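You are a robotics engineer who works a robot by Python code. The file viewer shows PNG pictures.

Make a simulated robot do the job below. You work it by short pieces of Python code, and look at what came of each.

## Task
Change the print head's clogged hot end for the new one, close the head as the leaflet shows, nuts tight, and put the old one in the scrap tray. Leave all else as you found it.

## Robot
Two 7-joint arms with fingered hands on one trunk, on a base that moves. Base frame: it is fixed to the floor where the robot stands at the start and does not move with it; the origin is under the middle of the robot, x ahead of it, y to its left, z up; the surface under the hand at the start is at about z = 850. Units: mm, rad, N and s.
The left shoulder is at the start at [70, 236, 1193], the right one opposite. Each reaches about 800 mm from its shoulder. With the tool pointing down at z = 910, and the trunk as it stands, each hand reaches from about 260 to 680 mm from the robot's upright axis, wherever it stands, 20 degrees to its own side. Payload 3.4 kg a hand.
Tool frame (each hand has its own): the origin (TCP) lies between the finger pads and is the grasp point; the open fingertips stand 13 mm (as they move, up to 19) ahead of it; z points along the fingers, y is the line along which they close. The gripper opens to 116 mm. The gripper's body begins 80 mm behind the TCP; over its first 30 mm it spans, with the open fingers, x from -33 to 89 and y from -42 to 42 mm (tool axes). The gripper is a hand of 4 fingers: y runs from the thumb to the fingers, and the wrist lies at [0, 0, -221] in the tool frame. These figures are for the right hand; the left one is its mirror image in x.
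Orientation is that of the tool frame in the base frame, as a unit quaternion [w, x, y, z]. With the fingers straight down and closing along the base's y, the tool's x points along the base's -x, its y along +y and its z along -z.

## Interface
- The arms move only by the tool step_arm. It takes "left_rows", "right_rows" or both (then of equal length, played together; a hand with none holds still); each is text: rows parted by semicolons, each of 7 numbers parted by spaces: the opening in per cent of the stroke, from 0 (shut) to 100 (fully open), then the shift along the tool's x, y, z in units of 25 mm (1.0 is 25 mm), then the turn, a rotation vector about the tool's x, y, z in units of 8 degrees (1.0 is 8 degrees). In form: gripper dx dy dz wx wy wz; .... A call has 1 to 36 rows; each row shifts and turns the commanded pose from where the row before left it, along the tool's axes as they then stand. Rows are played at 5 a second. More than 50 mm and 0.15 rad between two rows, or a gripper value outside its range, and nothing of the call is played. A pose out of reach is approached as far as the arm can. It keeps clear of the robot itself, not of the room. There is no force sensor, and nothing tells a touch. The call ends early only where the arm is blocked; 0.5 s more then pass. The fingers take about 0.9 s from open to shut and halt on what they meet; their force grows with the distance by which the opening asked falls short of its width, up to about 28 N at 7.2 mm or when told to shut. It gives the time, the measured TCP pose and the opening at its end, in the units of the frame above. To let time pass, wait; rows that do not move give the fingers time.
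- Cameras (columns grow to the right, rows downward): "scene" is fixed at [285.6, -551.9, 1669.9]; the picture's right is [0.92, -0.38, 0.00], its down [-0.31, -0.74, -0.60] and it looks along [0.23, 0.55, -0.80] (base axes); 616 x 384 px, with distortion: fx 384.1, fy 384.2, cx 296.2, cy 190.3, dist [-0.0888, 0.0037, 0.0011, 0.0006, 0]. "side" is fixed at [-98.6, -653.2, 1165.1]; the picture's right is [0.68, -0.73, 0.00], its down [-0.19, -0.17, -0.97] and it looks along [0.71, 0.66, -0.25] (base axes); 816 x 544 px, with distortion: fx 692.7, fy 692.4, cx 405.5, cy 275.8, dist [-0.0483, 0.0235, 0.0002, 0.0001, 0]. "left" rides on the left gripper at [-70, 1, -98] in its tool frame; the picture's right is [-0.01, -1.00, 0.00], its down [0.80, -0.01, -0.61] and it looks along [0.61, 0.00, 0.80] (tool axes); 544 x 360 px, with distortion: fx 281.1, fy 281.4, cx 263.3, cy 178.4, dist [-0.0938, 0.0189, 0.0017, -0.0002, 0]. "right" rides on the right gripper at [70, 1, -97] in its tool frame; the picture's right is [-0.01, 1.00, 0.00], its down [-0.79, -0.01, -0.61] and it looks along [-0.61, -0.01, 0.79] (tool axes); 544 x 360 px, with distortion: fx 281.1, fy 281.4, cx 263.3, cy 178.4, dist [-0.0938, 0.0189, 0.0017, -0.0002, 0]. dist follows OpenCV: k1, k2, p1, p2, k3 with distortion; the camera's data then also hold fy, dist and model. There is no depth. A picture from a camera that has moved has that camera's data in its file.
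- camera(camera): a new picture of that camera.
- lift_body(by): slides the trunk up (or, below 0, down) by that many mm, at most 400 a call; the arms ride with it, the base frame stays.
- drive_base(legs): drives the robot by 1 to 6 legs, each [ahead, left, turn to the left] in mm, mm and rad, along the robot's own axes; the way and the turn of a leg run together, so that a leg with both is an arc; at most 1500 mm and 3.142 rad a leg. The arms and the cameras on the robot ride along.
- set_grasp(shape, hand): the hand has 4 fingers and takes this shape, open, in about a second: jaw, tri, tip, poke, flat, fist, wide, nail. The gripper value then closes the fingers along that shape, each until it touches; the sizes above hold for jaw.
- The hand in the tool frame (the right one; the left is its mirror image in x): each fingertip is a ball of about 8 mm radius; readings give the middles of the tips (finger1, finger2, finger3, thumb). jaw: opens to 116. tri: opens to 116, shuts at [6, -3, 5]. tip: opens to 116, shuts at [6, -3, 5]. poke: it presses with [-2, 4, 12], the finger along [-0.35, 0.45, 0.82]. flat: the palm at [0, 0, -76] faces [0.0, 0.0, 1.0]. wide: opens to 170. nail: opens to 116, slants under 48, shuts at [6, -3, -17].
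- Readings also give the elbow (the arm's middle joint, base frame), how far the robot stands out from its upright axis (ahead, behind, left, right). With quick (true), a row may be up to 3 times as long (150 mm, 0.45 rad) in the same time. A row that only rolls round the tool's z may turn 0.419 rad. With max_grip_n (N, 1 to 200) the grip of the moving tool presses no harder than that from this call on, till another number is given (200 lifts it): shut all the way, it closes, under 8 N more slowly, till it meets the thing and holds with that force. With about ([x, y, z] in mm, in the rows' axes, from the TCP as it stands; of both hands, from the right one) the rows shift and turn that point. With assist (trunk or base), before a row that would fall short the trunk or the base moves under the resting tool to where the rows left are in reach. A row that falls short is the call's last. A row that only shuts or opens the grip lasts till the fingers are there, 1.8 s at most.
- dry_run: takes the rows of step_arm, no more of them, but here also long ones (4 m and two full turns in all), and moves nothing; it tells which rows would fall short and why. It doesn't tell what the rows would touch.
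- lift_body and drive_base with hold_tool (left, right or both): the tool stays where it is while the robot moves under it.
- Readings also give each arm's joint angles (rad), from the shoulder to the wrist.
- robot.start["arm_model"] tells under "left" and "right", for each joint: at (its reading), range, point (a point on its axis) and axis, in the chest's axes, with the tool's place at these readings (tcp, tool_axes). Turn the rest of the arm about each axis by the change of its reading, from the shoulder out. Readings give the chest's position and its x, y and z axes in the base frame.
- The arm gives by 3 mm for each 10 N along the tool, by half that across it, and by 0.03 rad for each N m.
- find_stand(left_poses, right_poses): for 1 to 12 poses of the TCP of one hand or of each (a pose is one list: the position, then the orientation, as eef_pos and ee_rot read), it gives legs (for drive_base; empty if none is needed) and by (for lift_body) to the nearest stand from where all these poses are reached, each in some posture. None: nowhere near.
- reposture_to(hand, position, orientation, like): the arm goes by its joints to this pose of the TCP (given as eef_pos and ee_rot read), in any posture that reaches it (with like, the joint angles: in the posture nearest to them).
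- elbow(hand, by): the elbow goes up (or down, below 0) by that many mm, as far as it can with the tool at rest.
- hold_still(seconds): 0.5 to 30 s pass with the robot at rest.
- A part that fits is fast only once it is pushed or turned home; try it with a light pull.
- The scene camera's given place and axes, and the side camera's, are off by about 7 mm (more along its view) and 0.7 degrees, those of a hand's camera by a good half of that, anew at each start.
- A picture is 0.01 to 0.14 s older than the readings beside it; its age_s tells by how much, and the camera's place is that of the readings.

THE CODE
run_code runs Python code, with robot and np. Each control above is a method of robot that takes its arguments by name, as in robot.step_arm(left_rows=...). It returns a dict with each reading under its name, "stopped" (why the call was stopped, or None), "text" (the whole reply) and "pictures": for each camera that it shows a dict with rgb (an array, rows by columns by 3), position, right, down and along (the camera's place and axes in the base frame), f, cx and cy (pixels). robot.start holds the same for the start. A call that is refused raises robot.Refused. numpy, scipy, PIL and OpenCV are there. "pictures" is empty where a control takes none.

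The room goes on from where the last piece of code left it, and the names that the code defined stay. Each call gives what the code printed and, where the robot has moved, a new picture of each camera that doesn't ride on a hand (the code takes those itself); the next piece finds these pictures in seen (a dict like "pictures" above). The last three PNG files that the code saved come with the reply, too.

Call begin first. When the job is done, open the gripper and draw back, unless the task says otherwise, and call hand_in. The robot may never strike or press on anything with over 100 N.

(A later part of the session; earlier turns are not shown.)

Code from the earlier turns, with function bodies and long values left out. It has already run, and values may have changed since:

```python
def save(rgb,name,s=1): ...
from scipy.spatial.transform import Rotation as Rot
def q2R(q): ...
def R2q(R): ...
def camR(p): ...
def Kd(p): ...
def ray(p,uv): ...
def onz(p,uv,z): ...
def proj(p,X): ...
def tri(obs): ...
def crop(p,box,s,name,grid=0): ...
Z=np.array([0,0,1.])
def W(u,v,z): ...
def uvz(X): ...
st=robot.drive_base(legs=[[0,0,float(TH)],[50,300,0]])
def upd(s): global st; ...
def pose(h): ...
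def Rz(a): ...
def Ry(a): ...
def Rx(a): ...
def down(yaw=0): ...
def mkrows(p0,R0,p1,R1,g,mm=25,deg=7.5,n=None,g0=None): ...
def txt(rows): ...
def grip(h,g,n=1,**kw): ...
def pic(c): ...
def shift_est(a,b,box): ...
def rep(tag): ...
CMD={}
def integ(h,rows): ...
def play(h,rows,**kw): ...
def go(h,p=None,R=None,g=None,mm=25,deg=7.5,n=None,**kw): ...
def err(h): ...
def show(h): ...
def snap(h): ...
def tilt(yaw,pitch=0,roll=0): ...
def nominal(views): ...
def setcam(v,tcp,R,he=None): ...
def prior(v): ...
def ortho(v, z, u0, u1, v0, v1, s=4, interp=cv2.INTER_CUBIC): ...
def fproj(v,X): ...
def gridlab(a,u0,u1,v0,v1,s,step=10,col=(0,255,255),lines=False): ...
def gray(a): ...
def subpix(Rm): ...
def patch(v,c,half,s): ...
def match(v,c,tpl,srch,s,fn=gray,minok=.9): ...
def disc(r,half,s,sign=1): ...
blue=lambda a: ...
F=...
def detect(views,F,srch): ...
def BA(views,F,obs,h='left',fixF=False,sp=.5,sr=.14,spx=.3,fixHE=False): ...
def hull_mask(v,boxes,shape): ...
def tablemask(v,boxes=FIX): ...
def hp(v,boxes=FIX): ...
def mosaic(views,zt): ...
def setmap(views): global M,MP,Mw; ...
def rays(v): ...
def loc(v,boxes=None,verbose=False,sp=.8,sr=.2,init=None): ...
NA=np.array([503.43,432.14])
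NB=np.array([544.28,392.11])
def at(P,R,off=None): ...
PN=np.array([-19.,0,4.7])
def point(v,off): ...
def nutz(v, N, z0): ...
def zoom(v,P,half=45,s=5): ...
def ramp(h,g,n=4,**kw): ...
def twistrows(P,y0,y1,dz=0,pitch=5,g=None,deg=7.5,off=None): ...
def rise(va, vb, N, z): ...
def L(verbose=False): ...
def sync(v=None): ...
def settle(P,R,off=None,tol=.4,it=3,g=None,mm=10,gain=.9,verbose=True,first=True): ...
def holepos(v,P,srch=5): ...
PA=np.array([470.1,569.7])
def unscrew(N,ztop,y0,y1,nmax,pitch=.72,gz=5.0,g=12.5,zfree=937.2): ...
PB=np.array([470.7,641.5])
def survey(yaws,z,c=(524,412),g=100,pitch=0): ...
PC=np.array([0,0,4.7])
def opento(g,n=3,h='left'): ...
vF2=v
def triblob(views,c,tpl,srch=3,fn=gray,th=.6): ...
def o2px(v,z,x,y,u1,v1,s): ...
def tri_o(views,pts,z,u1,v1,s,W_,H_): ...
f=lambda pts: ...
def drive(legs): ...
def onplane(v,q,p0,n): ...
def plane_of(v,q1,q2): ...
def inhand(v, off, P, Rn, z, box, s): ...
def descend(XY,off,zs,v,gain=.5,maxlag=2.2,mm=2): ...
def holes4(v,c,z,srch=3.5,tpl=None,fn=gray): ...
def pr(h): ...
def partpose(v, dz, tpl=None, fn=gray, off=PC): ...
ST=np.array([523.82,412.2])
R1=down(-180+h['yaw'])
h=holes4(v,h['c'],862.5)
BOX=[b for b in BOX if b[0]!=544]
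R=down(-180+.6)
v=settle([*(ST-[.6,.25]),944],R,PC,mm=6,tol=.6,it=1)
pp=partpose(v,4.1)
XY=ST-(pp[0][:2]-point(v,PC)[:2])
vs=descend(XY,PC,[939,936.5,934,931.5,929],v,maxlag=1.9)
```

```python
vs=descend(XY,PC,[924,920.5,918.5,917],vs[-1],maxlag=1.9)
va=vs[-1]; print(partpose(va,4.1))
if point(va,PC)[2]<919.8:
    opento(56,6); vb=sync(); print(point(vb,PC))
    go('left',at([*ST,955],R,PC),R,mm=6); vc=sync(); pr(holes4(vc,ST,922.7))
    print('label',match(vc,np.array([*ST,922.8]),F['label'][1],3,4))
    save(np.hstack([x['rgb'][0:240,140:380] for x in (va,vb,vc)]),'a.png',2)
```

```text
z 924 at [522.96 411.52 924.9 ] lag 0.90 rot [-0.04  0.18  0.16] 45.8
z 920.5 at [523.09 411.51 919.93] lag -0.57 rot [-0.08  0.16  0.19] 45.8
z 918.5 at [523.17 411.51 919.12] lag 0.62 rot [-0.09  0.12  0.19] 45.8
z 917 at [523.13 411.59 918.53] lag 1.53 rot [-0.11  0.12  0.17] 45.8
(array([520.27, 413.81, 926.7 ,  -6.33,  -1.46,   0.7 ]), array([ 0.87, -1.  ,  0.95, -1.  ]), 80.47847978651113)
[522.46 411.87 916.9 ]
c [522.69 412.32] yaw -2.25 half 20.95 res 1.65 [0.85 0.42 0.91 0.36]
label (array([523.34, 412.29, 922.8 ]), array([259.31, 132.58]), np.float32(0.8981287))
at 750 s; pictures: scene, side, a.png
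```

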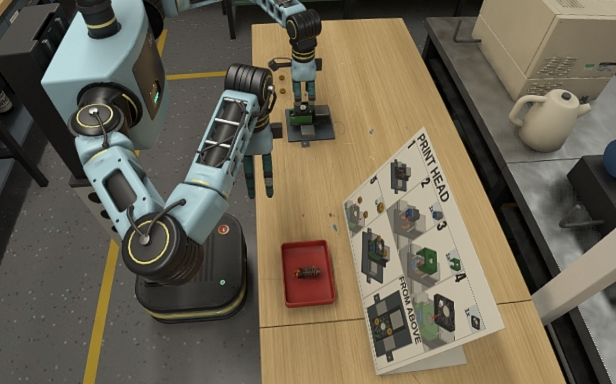

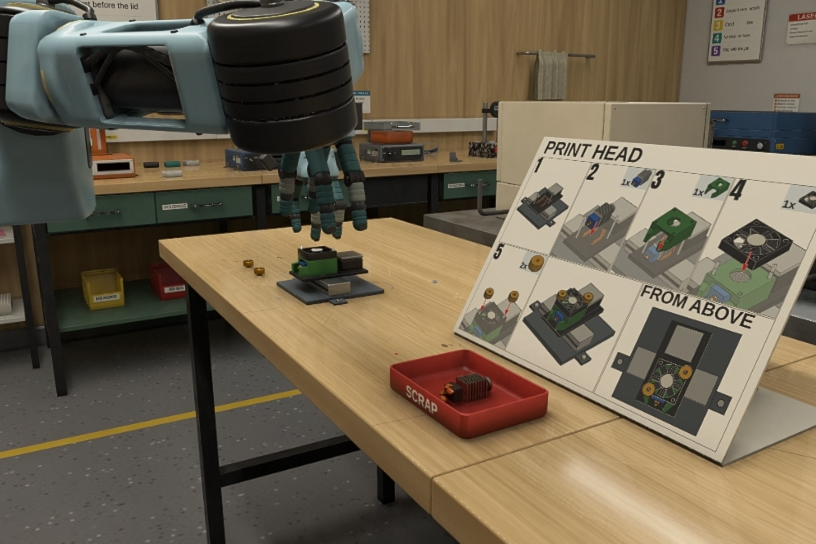

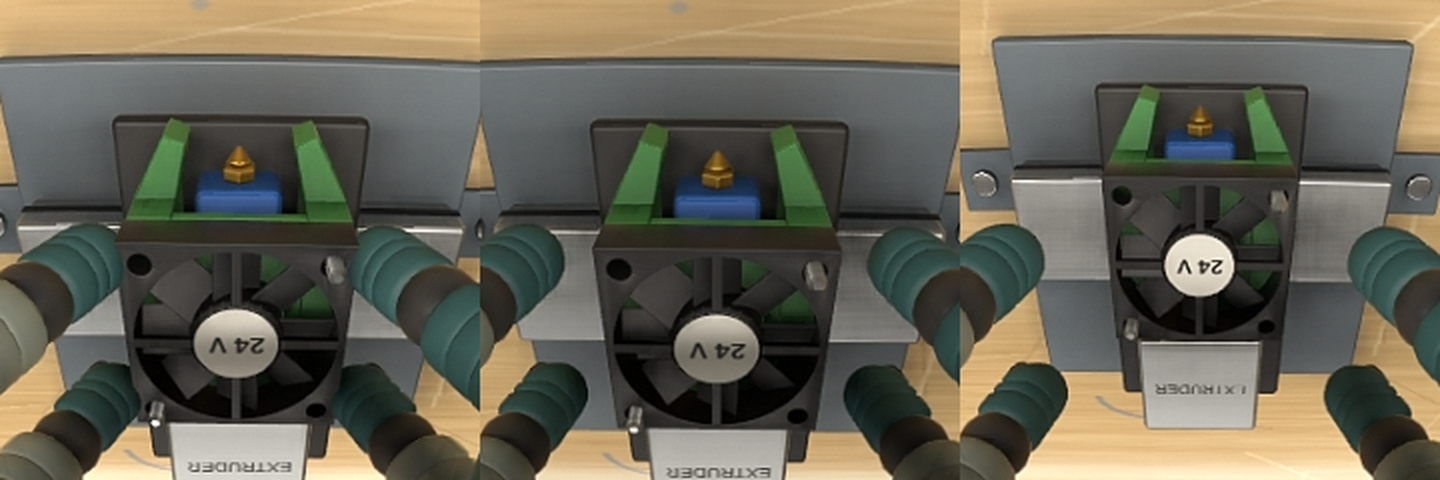

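```python
def nutface(v,P,srch=4):
    # centre of the nut's top face, from its hole
    m=match(v,np.array(P,float),F['A'][1],srch,4); return m[0],m[2]
def picknut(P):
    R=tilt(-165,5)
    go('left',at([*P,965],R),R,g=26,mm=20)
    go('left',at([*P,880],R),R,mm=15); v=sync(); c,sc=nutface(v,[*P,863.2]); print('nut',c,sc)
    v=settle([*c[:2],864],R,mm=5,tol=.4,it=2); c,sc=nutface(v,c); print('nut',c,sc)
    v=descend(c[:2],PN,[861,859.2],v,maxlag=1.5)[-1]
    if point(v,PN)[2]>859.6: v=descend(c[:2],PN,[858.2],v)[-1]
    print('off-centre',point(v,PN)-c)
    return v
v=picknut(PA); save(v['rgb'][40:200,160:400],'a.png',4)
```

```text
nut [469.93 569.87 863.2 ] 0.9335302
settled [469.94 569.85 863.9 ] e [-0.    0.02  0.1 ] k 1 cc 0.73 rot [-0.47  0.22  0.11]
nut [469.98 569.83 863.2 ] 0.9247059
z 861 at [470.46 570.15 860.86] lag -0.14 rot [-0.45  0.21  0.11] 28.5
z 859.2 at [470.98 569.61 859.22] lag 0.02 rot [-0.39  0.3   0.12] 29.3
off-centre [ 0.99 -0.22 -3.98]
at 758 s; pictures: scene, side, a.png
```

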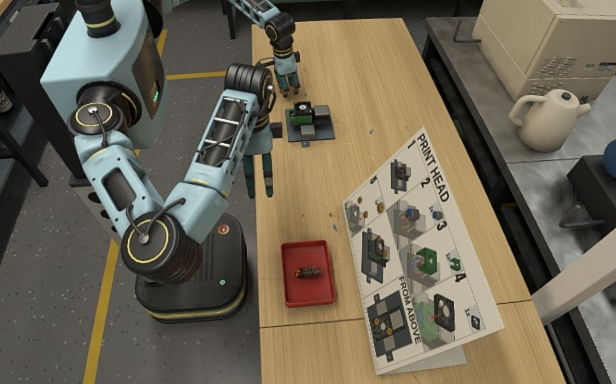

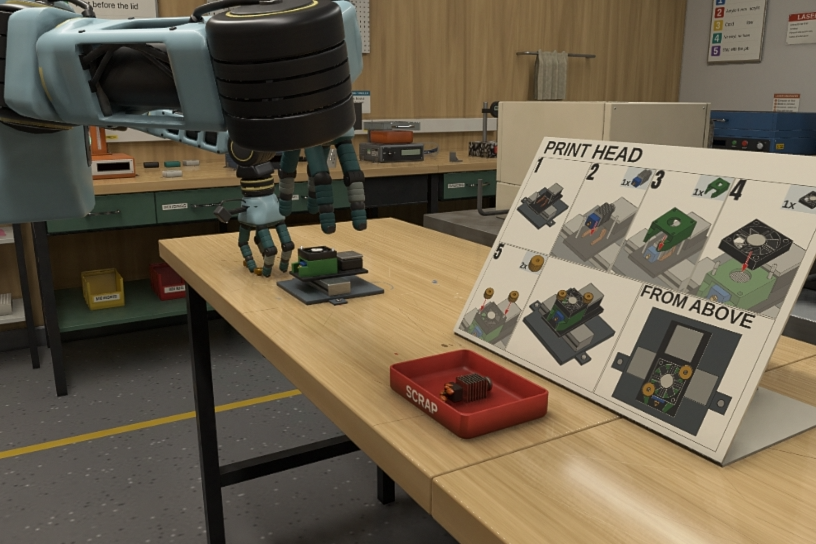

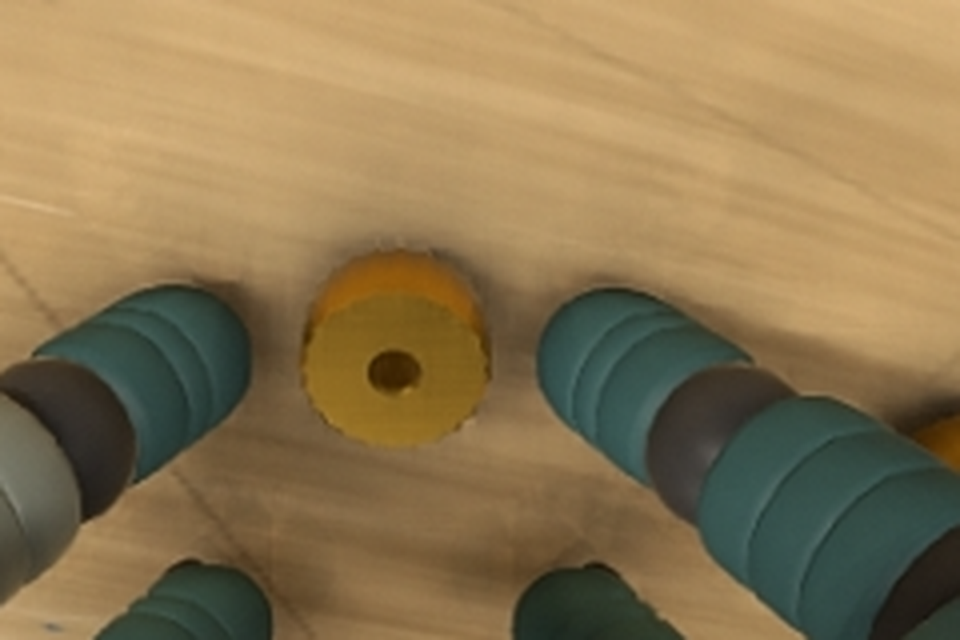

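```python
def trim(P,off=None,tol=.4,it=4,gain=.6):
    off=PN if off is None else off
    for k in range(it+1):
        v=L(); e=np.array(P)-point(v,off)
        if abs(e).max()<tol or k==it: break
        go('left',CMD['left'][0]+gain*W(*e))
    print('trim e',e,'k',k); return v
v=trim([469.98,569.83,859.0])
ramp('left',19,2); ramp('left',13,3); grip('left',13,2); print(st['left_opening'],st['left_fingertips'])
va=L(); c,sc=nutface(va,[470,569.8,863.2]); OFFA=va['pR'].T@(W(*c)-va['ptcp']); print(c,sc,point(va,PN),'top centre in tool',OFFA)
go('left',CMD['left'][0]+Z*12,mm=3); vb=sync(); c2,sc=nutface(vb,point(vb,OFFA)); print('lifted: moved in hand by',c2-point(vb,OFFA),sc,st['left_opening'],st['left_fingertips'])
save(np.hstack([x['rgb'][80:190,190:330] for x in (va,vb)]),'a.png',5)
```

```text
trim e [ 0.28 -0.36  0.21] k 4
15.6 [[-19.3, 15.2, 4.2], [19.1, 7.5, 2.2], [18.7, -7.1, 2.0], [-18.8, -16.0, 4.1]]
[469.65 571.12 863.2 ] 0.9250703 [469.69 570.87 858.47] top centre in tool [-18.59  -0.22  -0.01]
lifted: moved in hand by [-0.52 -0.25  0.  ] 0.92619884 15.5 [[-19.1, 15.3, 3.8], [18.7, 12.6, 3.8], [18.8, -12.4, 3.9], [-18.9, -17.3, 5.5]]
at 766 s; pictures: scene, side, a.png
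```

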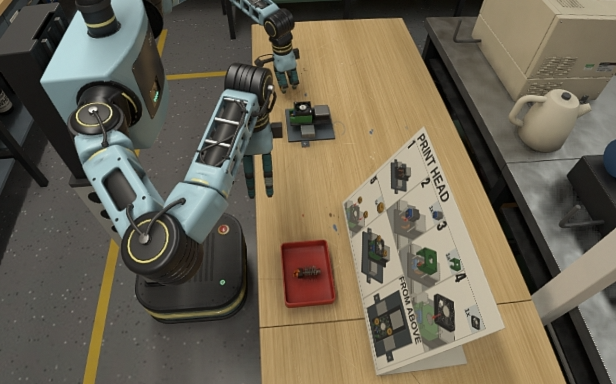

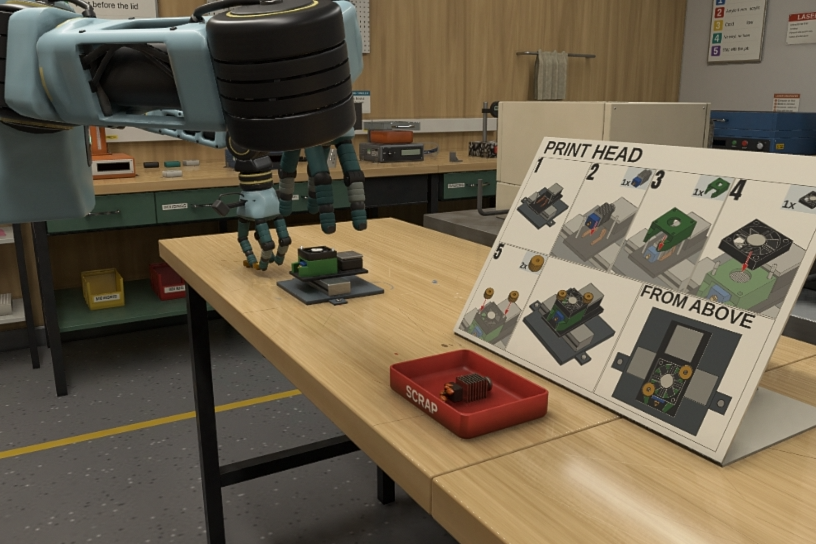

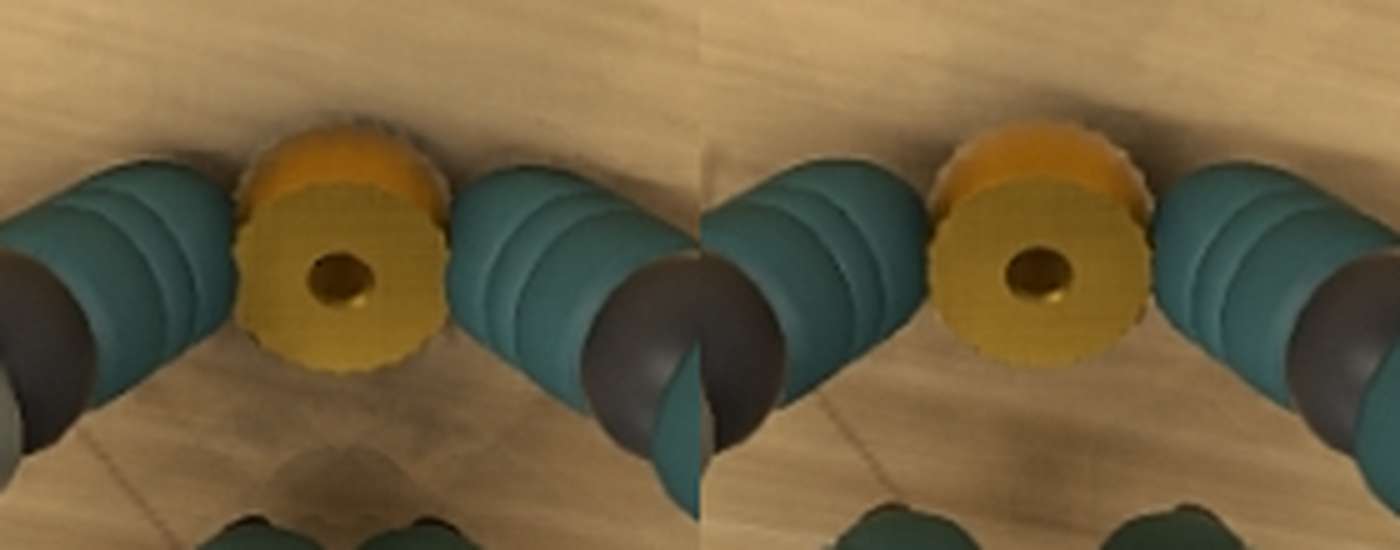

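```python
def nut_inhand(v,off):
    m=match(v,point(v,off),F['A'][1],3,4); o,d=ray(v,m[1]); o=v['pR'].T@(o-v['ptcp']); d=v['pR'].T@d
    return o+d*(off[0]-o[0])/d[0],m[2]
OFFA[0]=-18.75
print(nut_inhand(va,OFFA),nut_inhand(vb,OFFA))
BOX=[b for b in BOX if b[2]!=558]
R=tilt(-165,5)
go('left',at([470,570,965],R),R,mm=10)
go('left',at([*NA,960],R),R,mm=12); v=sync(); o1=nut_inhand(v,OFFA); print(o1,st['left_opening'],st['left_fingertips']); v165=v
R=tilt(-80,5)
go('left',at([*NA,955],R,o1[0]),R); v=sync(); o2=nut_inhand(v,OFFA); print(o2,st['left_opening'],st['left_fingertips'])
OFF=o1[0]
v=settle([*NA,944],R,OFF,mm=4,tol=.4,it=2)
save(np.hstack([x['rgb'][70:190,190:330] for x in (v165,v)]),'a.png',5)
```

```text
(array([-18.75,  -0.23,  -0.3 ]), np.float32(0.92671573)) (array([-18.75,  -0.09,   0.69]), np.float32(0.923429))
(array([-18.75,   0.39,   1.22]), np.float32(0.9572737)) 14.3 [[-17.9, 17.3, 5.0], [18.7, 13.9, 3.7], [19.5, -14.5, 4.3], [-18.7, -15.5, 4.8]]
(array([-18.75,   0.25,   2.62]), np.float32(0.26908004)) 14.3 [[-17.9, 17.3, 5.0], [18.7, 13.9, 3.7], [19.5, -14.5, 4.3], [-18.7, -15.5, 4.8]]
settled [503.74 431.23 944.05] e [-0.31  0.91 -0.05] k 2 cc 0.84 rot [-0.07 -0.13  0.07]
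at 777 s; pictures: scene, side, a.png
```

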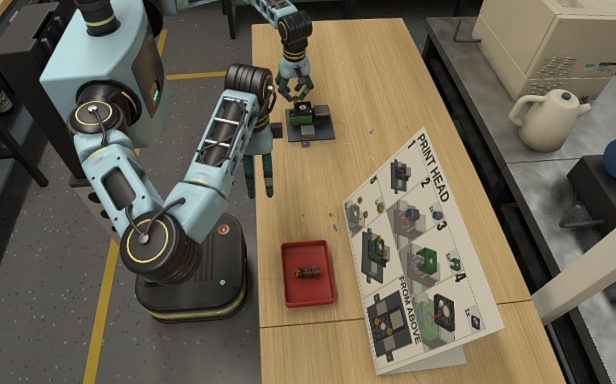

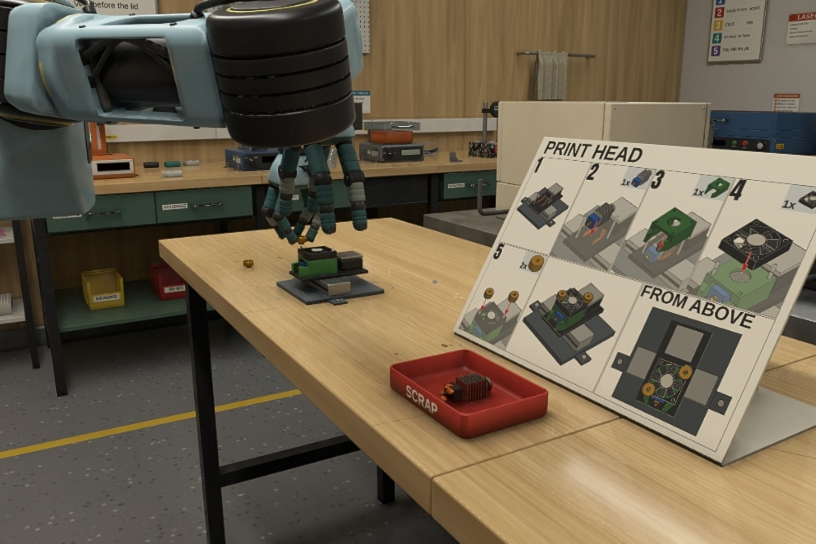

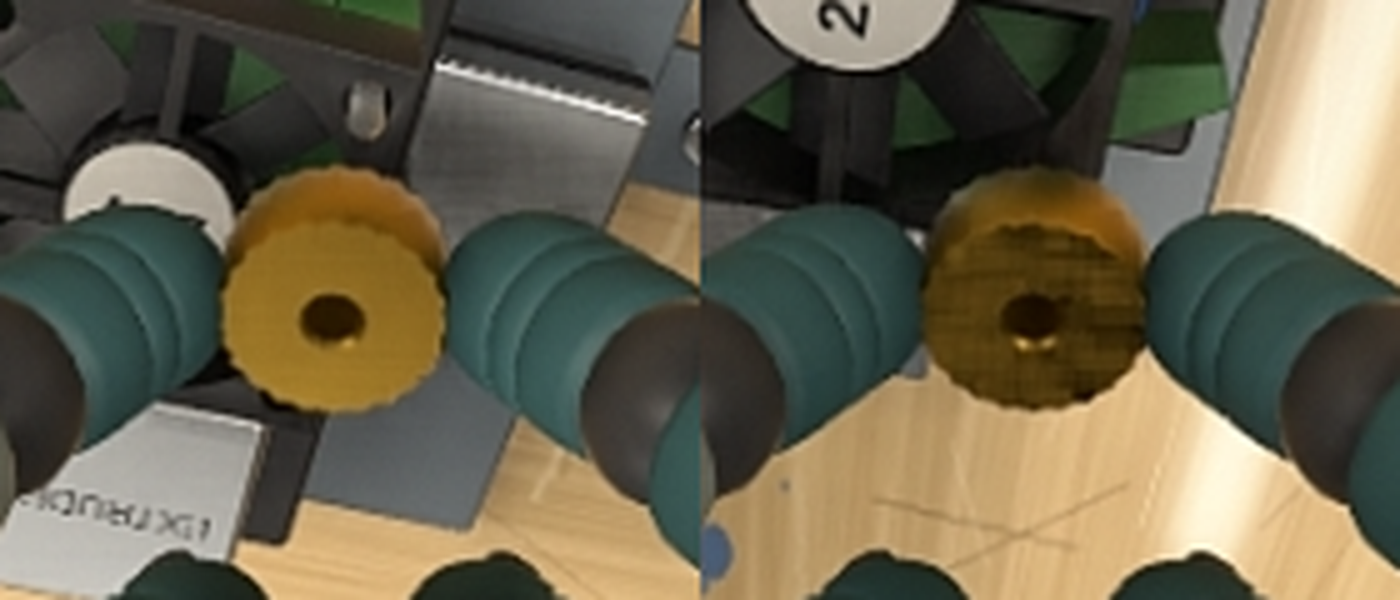

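```python
v=trim([*NA,942.3],OFF,tol=.35,it=4)
vs=descend(NA,OFF,[940.5,939,937.5,936.5],v,gain=.35,maxlag=1.6)
save(np.hstack([x['rgb'][70:190,190:330] for x in (v,vs[-1])]),'a.png',5); print(st['left_fingertips'])
```

```text
trim e [ 0.14 -0.32 -0.05] k 4
z 940.5 at [503.36 432.32 942.16] lag 1.66 rot [-0.08 -0.13  0.08] 14.3
held up
[[-17.9, 17.3, 5.0], [18.7, 13.9, 3.7], [19.5, -14.5, 4.3], [-18.7, -15.5, 4.8]]
at 778 s; pictures: scene, side, a.png
```

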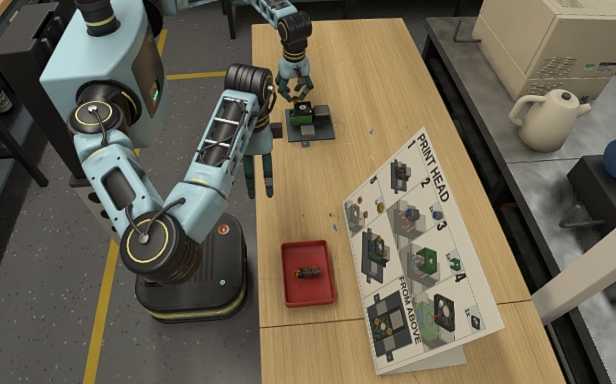

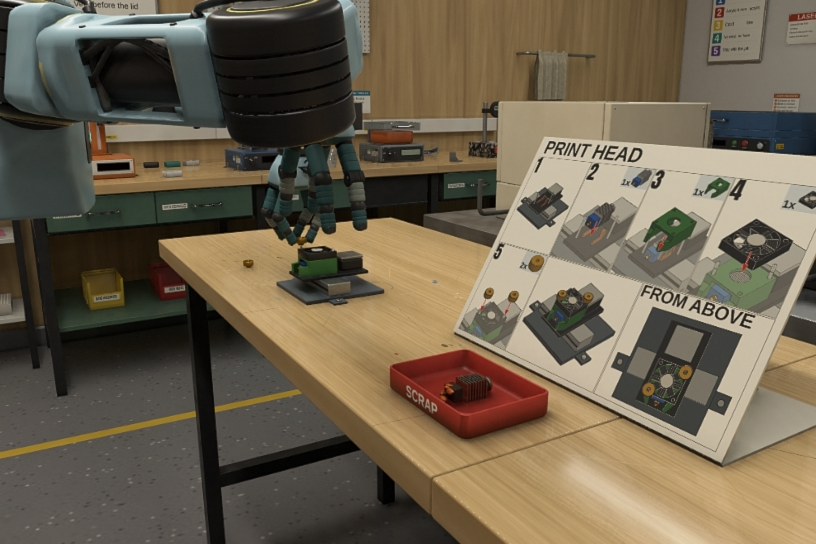

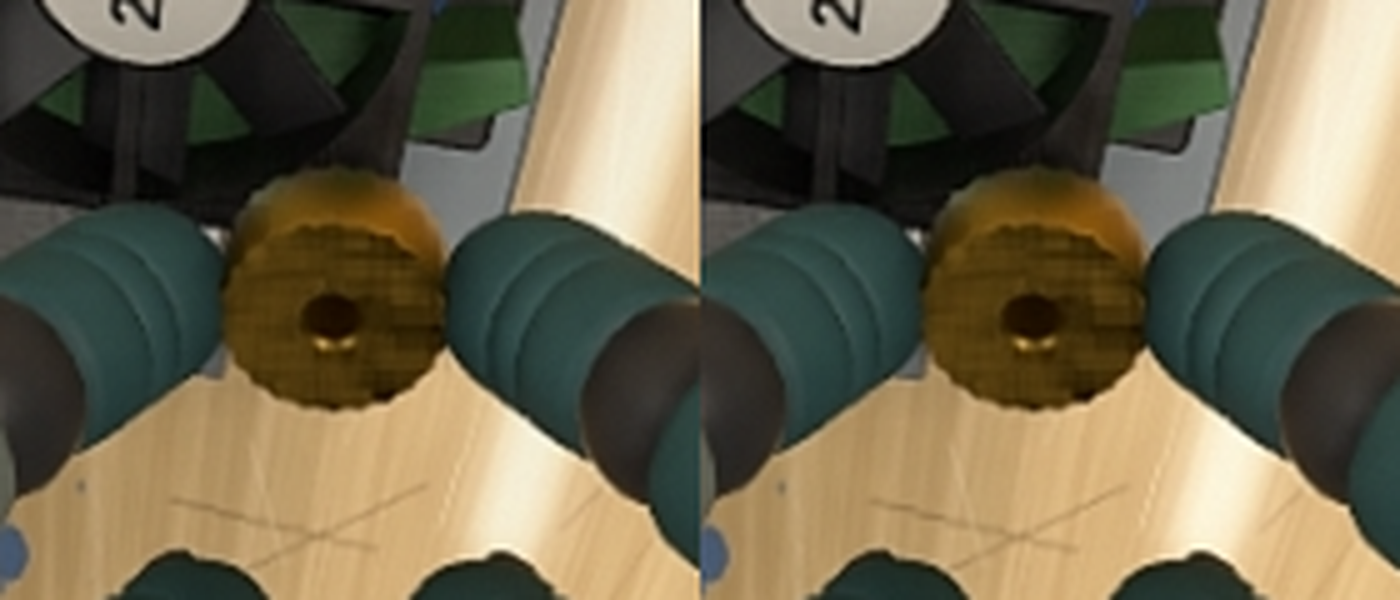

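```python
v=sync()
vs=descend(NA,OFF,[940.5,939,937.5,936.3],v,gain=.35,maxlag=1.7)
save(np.hstack([x['rgb'][70:190,190:330] for x in (v,vs[-1])]),'a.png',5); print(st['left_fingertips'])
```

```text
z 940.5 at [503.57 431.68 939.72] lag -0.78 rot [-0.07 -0.14  0.07] 14.3
z 939 at [503.23 432.04 938.14] lag -0.86 rot [-0.11 -0.18  0.11] 14.2
z 937.5 at [503.48 431.91 937.53] lag 0.03 rot [-0.12 -0.15  0.08] 14.2
z 936.3 at [503.58 432.12 936.55] lag 0.25 rot [-0.12 -0.14  0.08] 14.2
[[-17.9, 17.3, 5.0], [18.7, 13.9, 3.7], [19.5, -14.5, 4.3], [-18.7, -15.5, 4.8]]
at 781 s; pictures: scene, side, a.png
```

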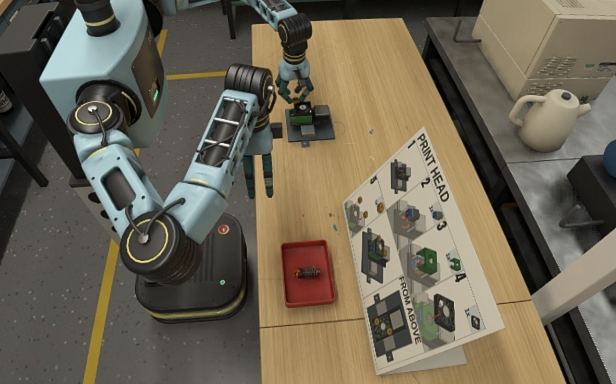

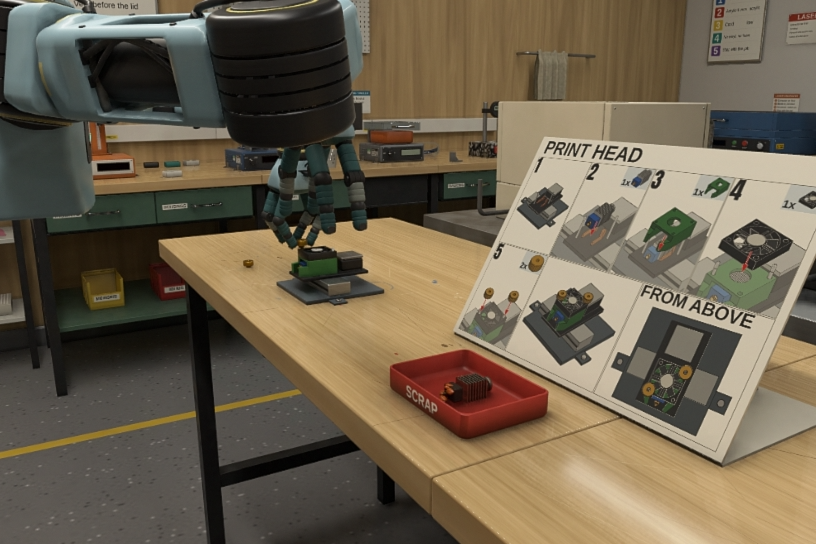

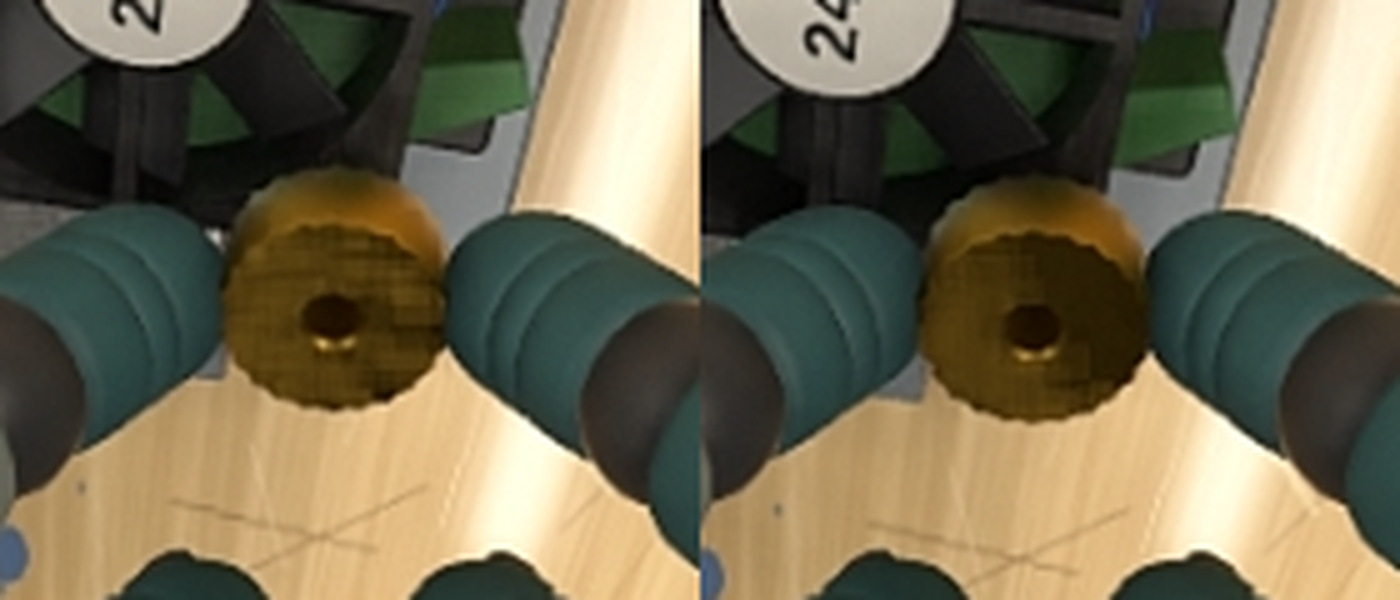

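```python
grip('left',10.2,3); print(st['left_opening'],st['left_fingertips'])
v0=L(); zc=uvz(CMD['left'][0]+CMD['left'][1]@PN); print('cmd pinch',zc,'actual',point(v0,PN))
play('left',twistrows([*NA,zc[2]-.4],-80,-165,-.2,deg=6)); v1=L(); print(point(v1,PN),nutz(v1,NA,938),st['left_opening'])
play('left',twistrows([*NA,zc[2]-.6],-165,-300,-.3,deg=6)); v2=L(); print(point(v2,PN),nutz(v2,NA,938),st['left_opening'])
go('left',CMD['left'][0]+Z*2.8); v3=L(); print('pull',rise(v2,v3,NA,937.9),(v3['ptcp']-v2['ptcp'])[2],nutz(v3,NA,938))
save(np.vstack([np.hstack([x['rgb'][70:190,190:330] for x in pair]) for pair in ((v0,v1),(v2,v3))]),'a.png',4)
```

```text
12.7 [[-19.0, 15.9, 5.4], [19.1, 6.1, 1.7], [19.0, -6.4, 1.9], [-18.5, -14.5, 4.0]]
cmd pinch [502.95 432.53 932.81] actual [503.33 431.89 932.21]
[503.47 431.53 931.45] [ -0.02   0.09 938.07   0.95] 13.3
[503.24 431.29 931.16] [  0.21  -0.13 937.98   0.94] 14.0
pull (np.float64(-0.0017708886559830717), np.float32(0.98320913)) 0.7058590953919293 [  0.24  -0.15 937.97   0.94]
at 792 s; pictures: scene, side, a.png
```

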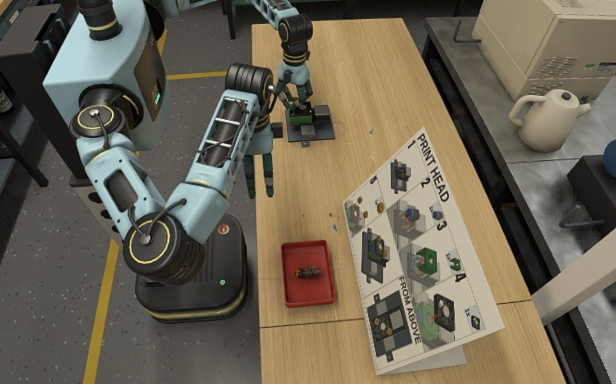

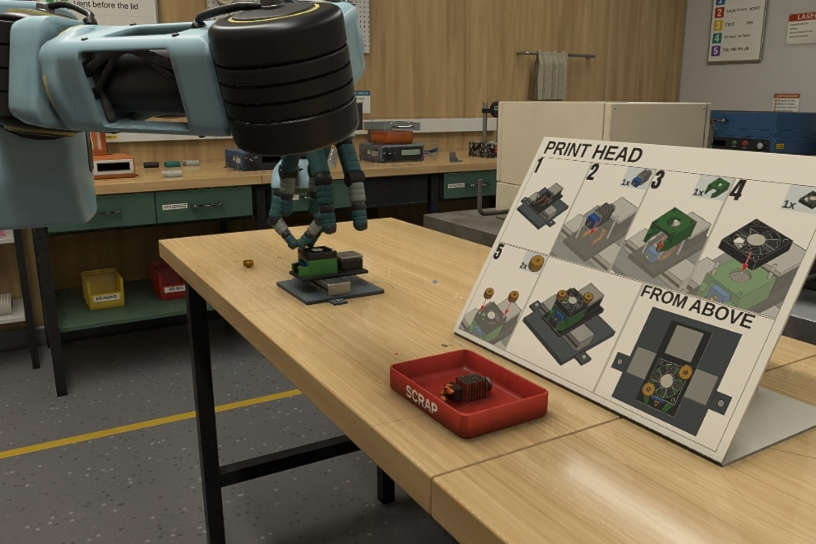

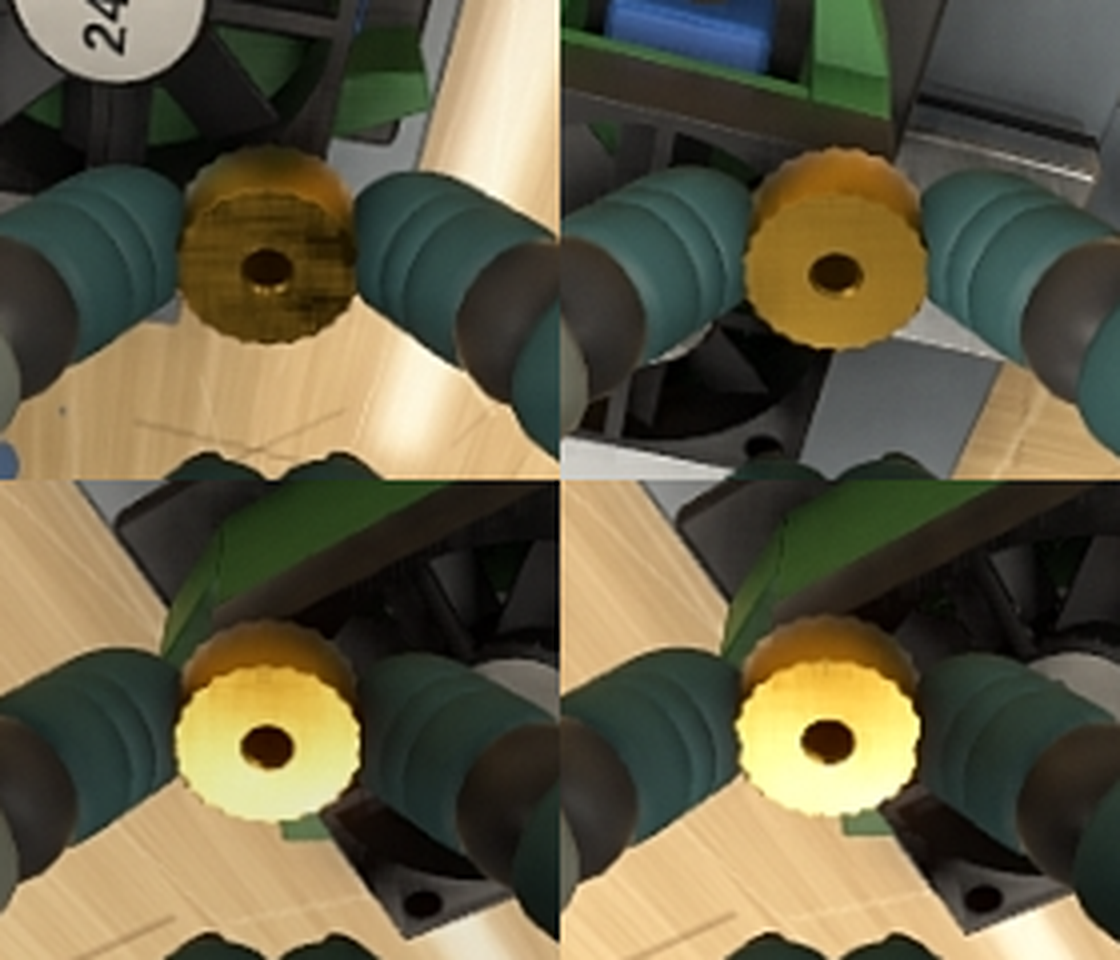

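```python
def stroke(N,ztop,yfrom,y0,y1,g=12,gz=5.0,zmin=931.5,deg=8.4,mid=None):
    # open at yaw yfrom, turn back to y0, centre, grip, turn clockwise to y1
    opento(25,2); sync()
    zg=max(ztop-gz,zmin)
    play('left',twistrows([*N,zg+1.0],yfrom,y0,-.7,deg=8.4))
    v=settle([*N,zg],tilt(y0,5),tol=.55,it=2,verbose=False); pp=point(v,PN)
    ramp('left',g,3)
    dz=-.72*abs(y1-y0)/360
    play('left',twistrows([*N,zg],y0,y1,dz*.5,deg=deg)); va=L(); nz=nutz(va,N,ztop+dz)
    print('start',pp-[*N,zg],'end',point(va,PN)-[*N,zg+dz*.5],'rot',uvz(Rot.from_matrix(va['pR']@CMD['left'][1].T).as_rotvec(degrees=True)),'open',st['left_opening'],'top',nz,'exp %.2f'%(ztop+dz))
    return (nz[2] if nz is not None and nz[3]>.8 else ztop+dz),va
zA=937.95; ims=[]
for i in range(4):
    zA,va=stroke(NA,zA,-300,-80,-300); ims.append(va['rgb'][70:190,190:330])
save(np.hstack(ims),'a.png',2.5)
```

```text
start [-0.14  0.12 -0.31] end [-0.56 -1.02 -0.57] rot [ 0.3   0.19 -0.11] open 17.5 top [  0.22  -0.14 937.51   0.94] exp 937.51
start [-0.05 -0.    0.17] end [-0.77 -0.32 -0.33] rot [ 0.23 -0.14  0.17] open 17.9 top [  0.19  -0.11 937.08   0.93] exp 937.07
start [ 0.3  -0.09 -0.52] end [-1.57 -0.37 -0.54] rot [ 0.28  0.04 -0.01] open 17.3 top [  0.18  -0.11 936.64   0.94] exp 936.64
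start [0.3  0.21 0.34] end [-0.64 -0.81 -0.84] rot [0.3  0.05 0.18] open 15.2 top [  0.24  -0.14 936.3    0.94] exp 936.20
at 858 s; pictures: scene, side, a.png
```

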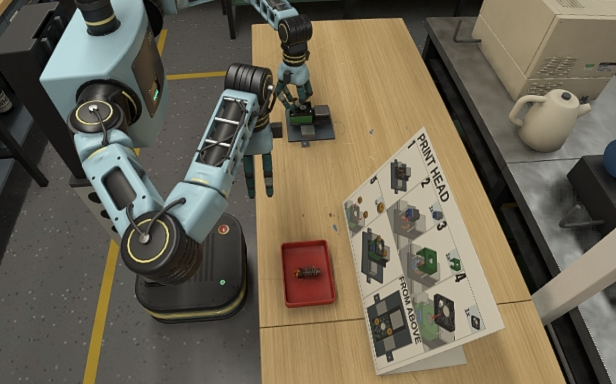

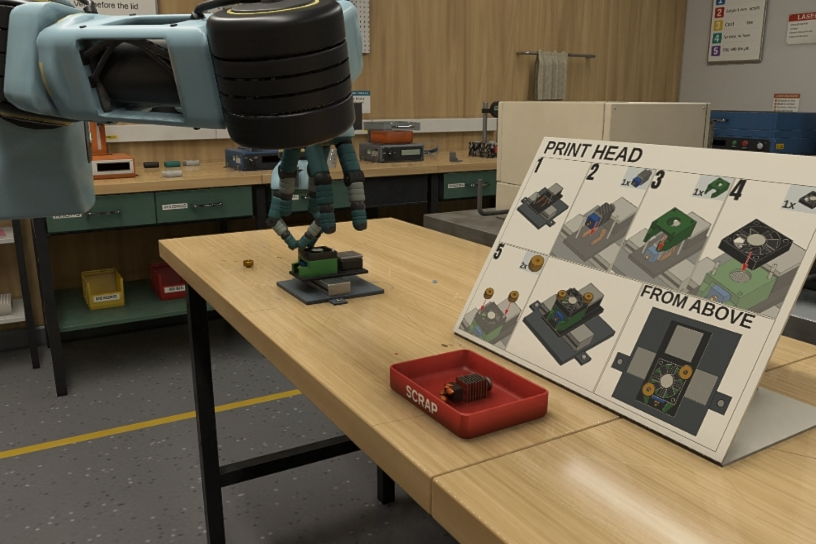

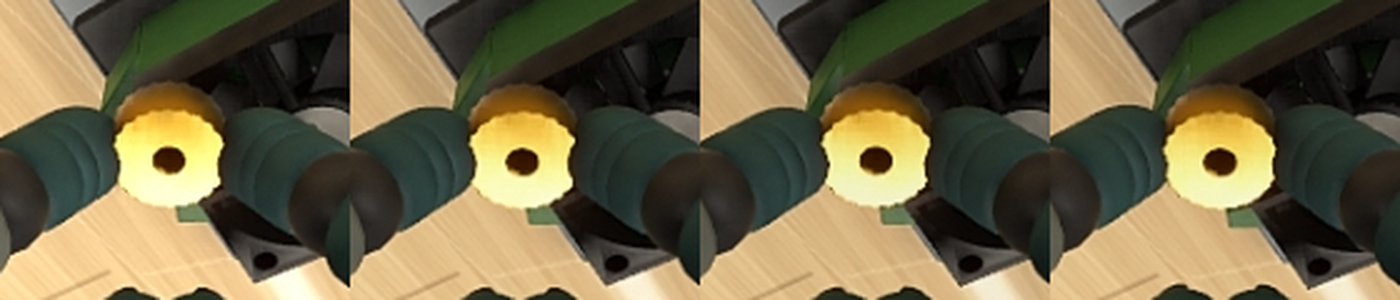

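```python
opento(26,2); sync(); go('left',CMD['left'][0]+Z*30,mm=8)
R=tilt(-165,5); go('left',at([*NA,965],R),R); sync()
v=picknut(PB); c,sc=nutface(v,[*PB,863.2]); print(c,sc)
v=trim([c[0],c[1],859.0]); sync(v)
save(v['rgb'][40:200,160:400],'a.png',4)
```

```text
nut [470.69 641.63 863.2 ] 0.9014012
settled [470.56 641.13 863.73] e [0.13 0.5  0.27] k 2 cc 0.71 rot [-0.32  0.27  0.14]
nut [470.74 641.73 863.2 ] 0.8963203
z 861 at [470.58 642.04 862.03] lag 1.03 rot [-0.31  0.27  0.15] 30.0
z 859.2 at [471.44 641.67 860.23] lag 1.03 rot [-0.31  0.27  0.16] 30.0
z 858.2 at [471.4  641.42 859.09] lag 0.89 rot [-0.29  0.27  0.14] 30.2
off-centre [ 0.66 -0.31 -4.11]
[470.73 641.67 863.2 ] 0.91706896
trim e [-0.32  0.04 -0.02] k 1
at 875 s; pictures: scene, side, a.png
```

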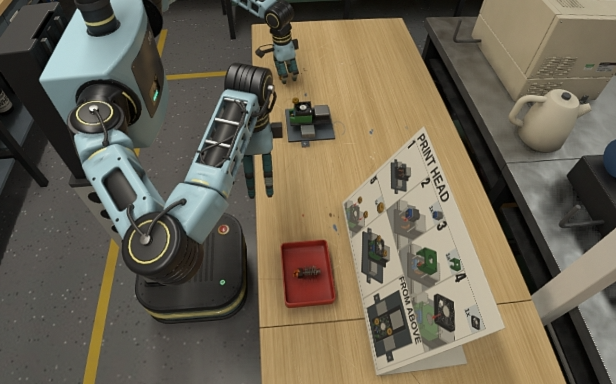

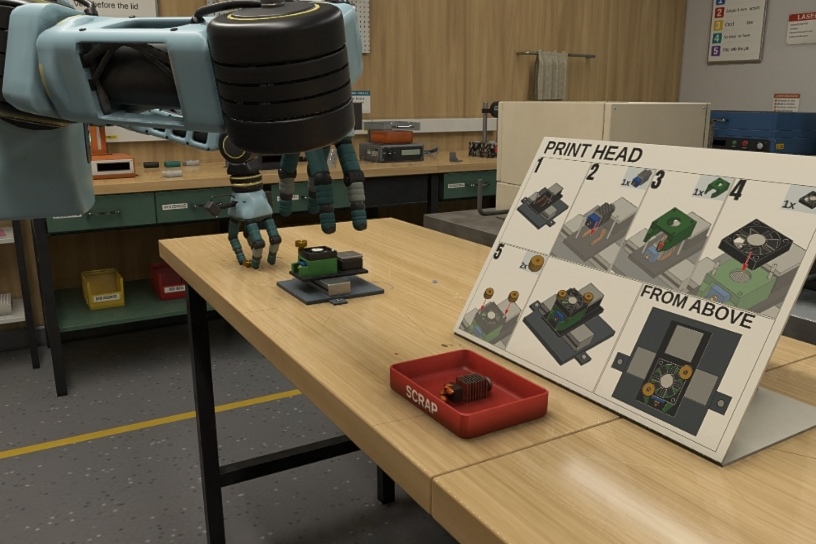

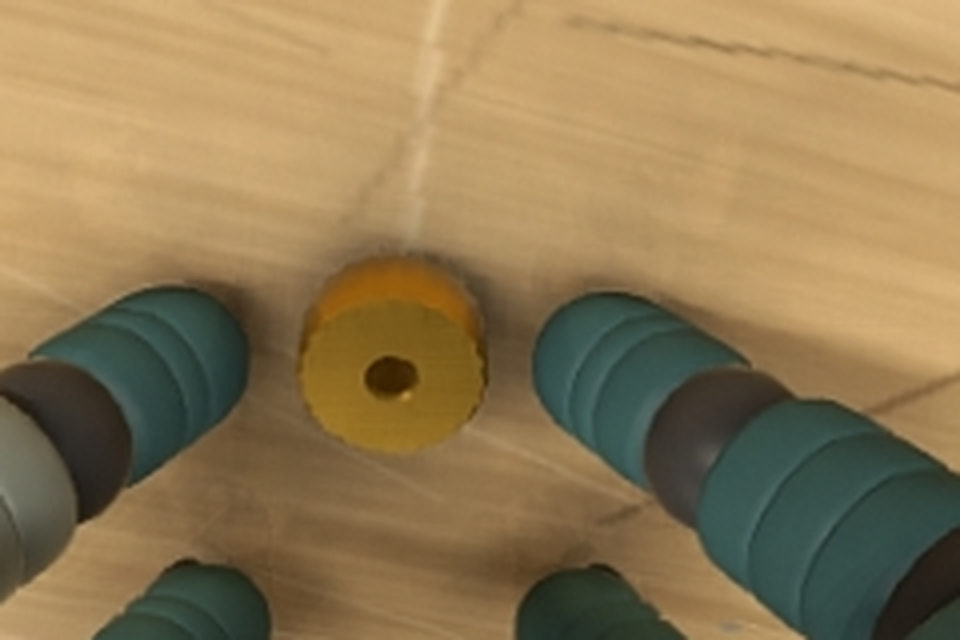

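```python
ramp('left',19,2); ramp('left',12,3); grip('left',12,2); print(st['left_opening'],st['left_fingertips'])
va=L(); c,sc=nutface(va,[470.7,641.7,863.0]); OFFB=va['pR'].T@(W(*c)-va['ptcp']); print(c,sc,point(va,PN),'top centre in tool',OFFB)
go('left',CMD['left'][0]+Z*12,mm=3); vb=sync(); print(nut_inhand(vb,OFFB),st['left_opening'],st['left_fingertips'])
BOX=[b for b in BOX if b[2]!=629]
R=tilt(-165,5)
go('left',at([470,641,968],R),R,mm=10)
go('left',at([*NB,968],R),R,mm=12); v=sync(); o1=nut_inhand(v,OFFB); print(o1,st['left_opening'],st['left_fingertips']); v165=v
R=tilt(-100,5); OFF=o1[0]
go('left',at([*NB,960],R,OFF),R); v=sync(); print(nut_inhand(v,OFFB),st['left_opening'],st['left_fingertips'])
v=settle([*NB,943.5],R,OFF,mm=4,tol=.4,it=2)
save(np.hstack([x['rgb'][70:190,190:330] for x in (va,v165,v)]),'a.png',3.5)
```

```text
15.9 [[-19.3, 15.6, 3.5], [19.4, 6.7, 1.1], [19.0, -6.1, 1.3], [-20.0, -16.0, 4.2]]
[470.54 642.87 863.  ] 0.9143601 [470.2  641.98 858.75] top centre in tool [-18.09  -0.75   0.51]
(array([-18.09,  -0.74,   0.47]), np.float32(0.91132593)) 15.9 [[-19.3, 15.6, 3.5], [19.4, 6.7, 1.1], [19.0, -6.1, 1.3], [-20.0, -16.0, 4.2]]
(array([-18.09,  -0.78,  -0.33]), np.float32(0.94659454)) 15.9 [[-19.3, 15.6, 3.5], [19.4, 6.7, 1.1], [19.0, -6.1, 1.3], [-17.7, -15.7, 4.1]]
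(array([-18.09,  -0.95,   1.19]), np.float32(0.62486404)) 15.9 [[-19.3, 15.6, 3.5], [19.4, 6.7, 1.1], [19.0, -6.1, 1.3], [-18.5, -17.2, 4.4]]
settled [544.28 391.85 943.51] e [ 0.    0.26 -0.01] k 1 cc 0.91 rot [-0.07  0.17 -0.36]
at 892 s; pictures: scene, side, a.png
```

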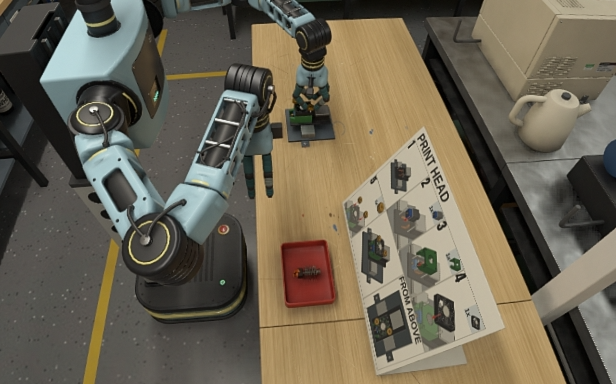

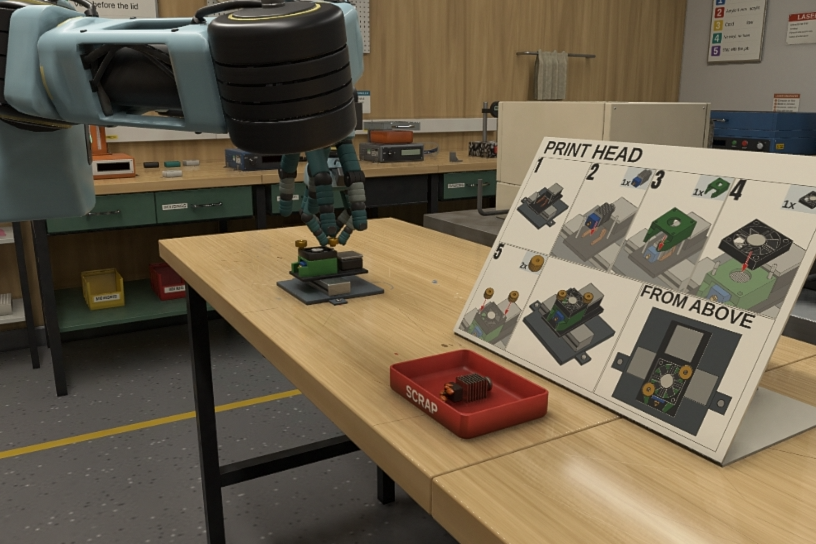

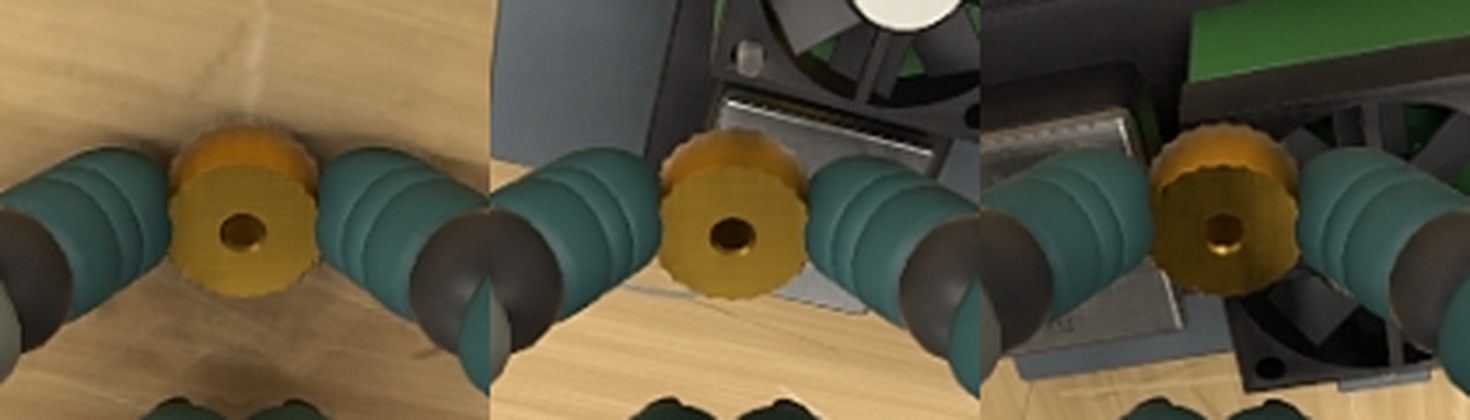

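```python
OFF=np.array([-18.1,-.85,.5]); NBs=np.array([544.25,392.25]); v=sync()
vs=descend(NBs,OFF,[941,939.5,938,936.8],v,gain=.35,maxlag=1.7)
save(np.hstack([x['rgb'][70:190,190:330] for x in (v,vs[-1])]),'a.png',5); print(st['left_fingertips'],nutz(vs[-1],NB,938))
```

```text
z 941 at [544.39 392.01 942.08] lag 1.08 rot [-0.08  0.15 -0.37] 15.9
z 939.5 at [544.76 392.74 939.95] lag 0.45 rot [-0.07  0.14 -0.37] 15.9
z 938 at [544.71 392.84 937.74] lag -0.26 rot [-0.05  0.15 -0.39] 16.2
z 936.8 at [544.86 392.67 937.4 ] lag 0.60 rot [-0.08  0.14 -0.35] 16.2
[[-18.6, 13.8, 3.2], [18.6, 7.6, 2.2], [19.7, -6.8, 1.6], [-18.1, -17.2, 3.9]] [  0.    -0.   937.51   0.56]
at 895 s; pictures: scene, side, a.png
```

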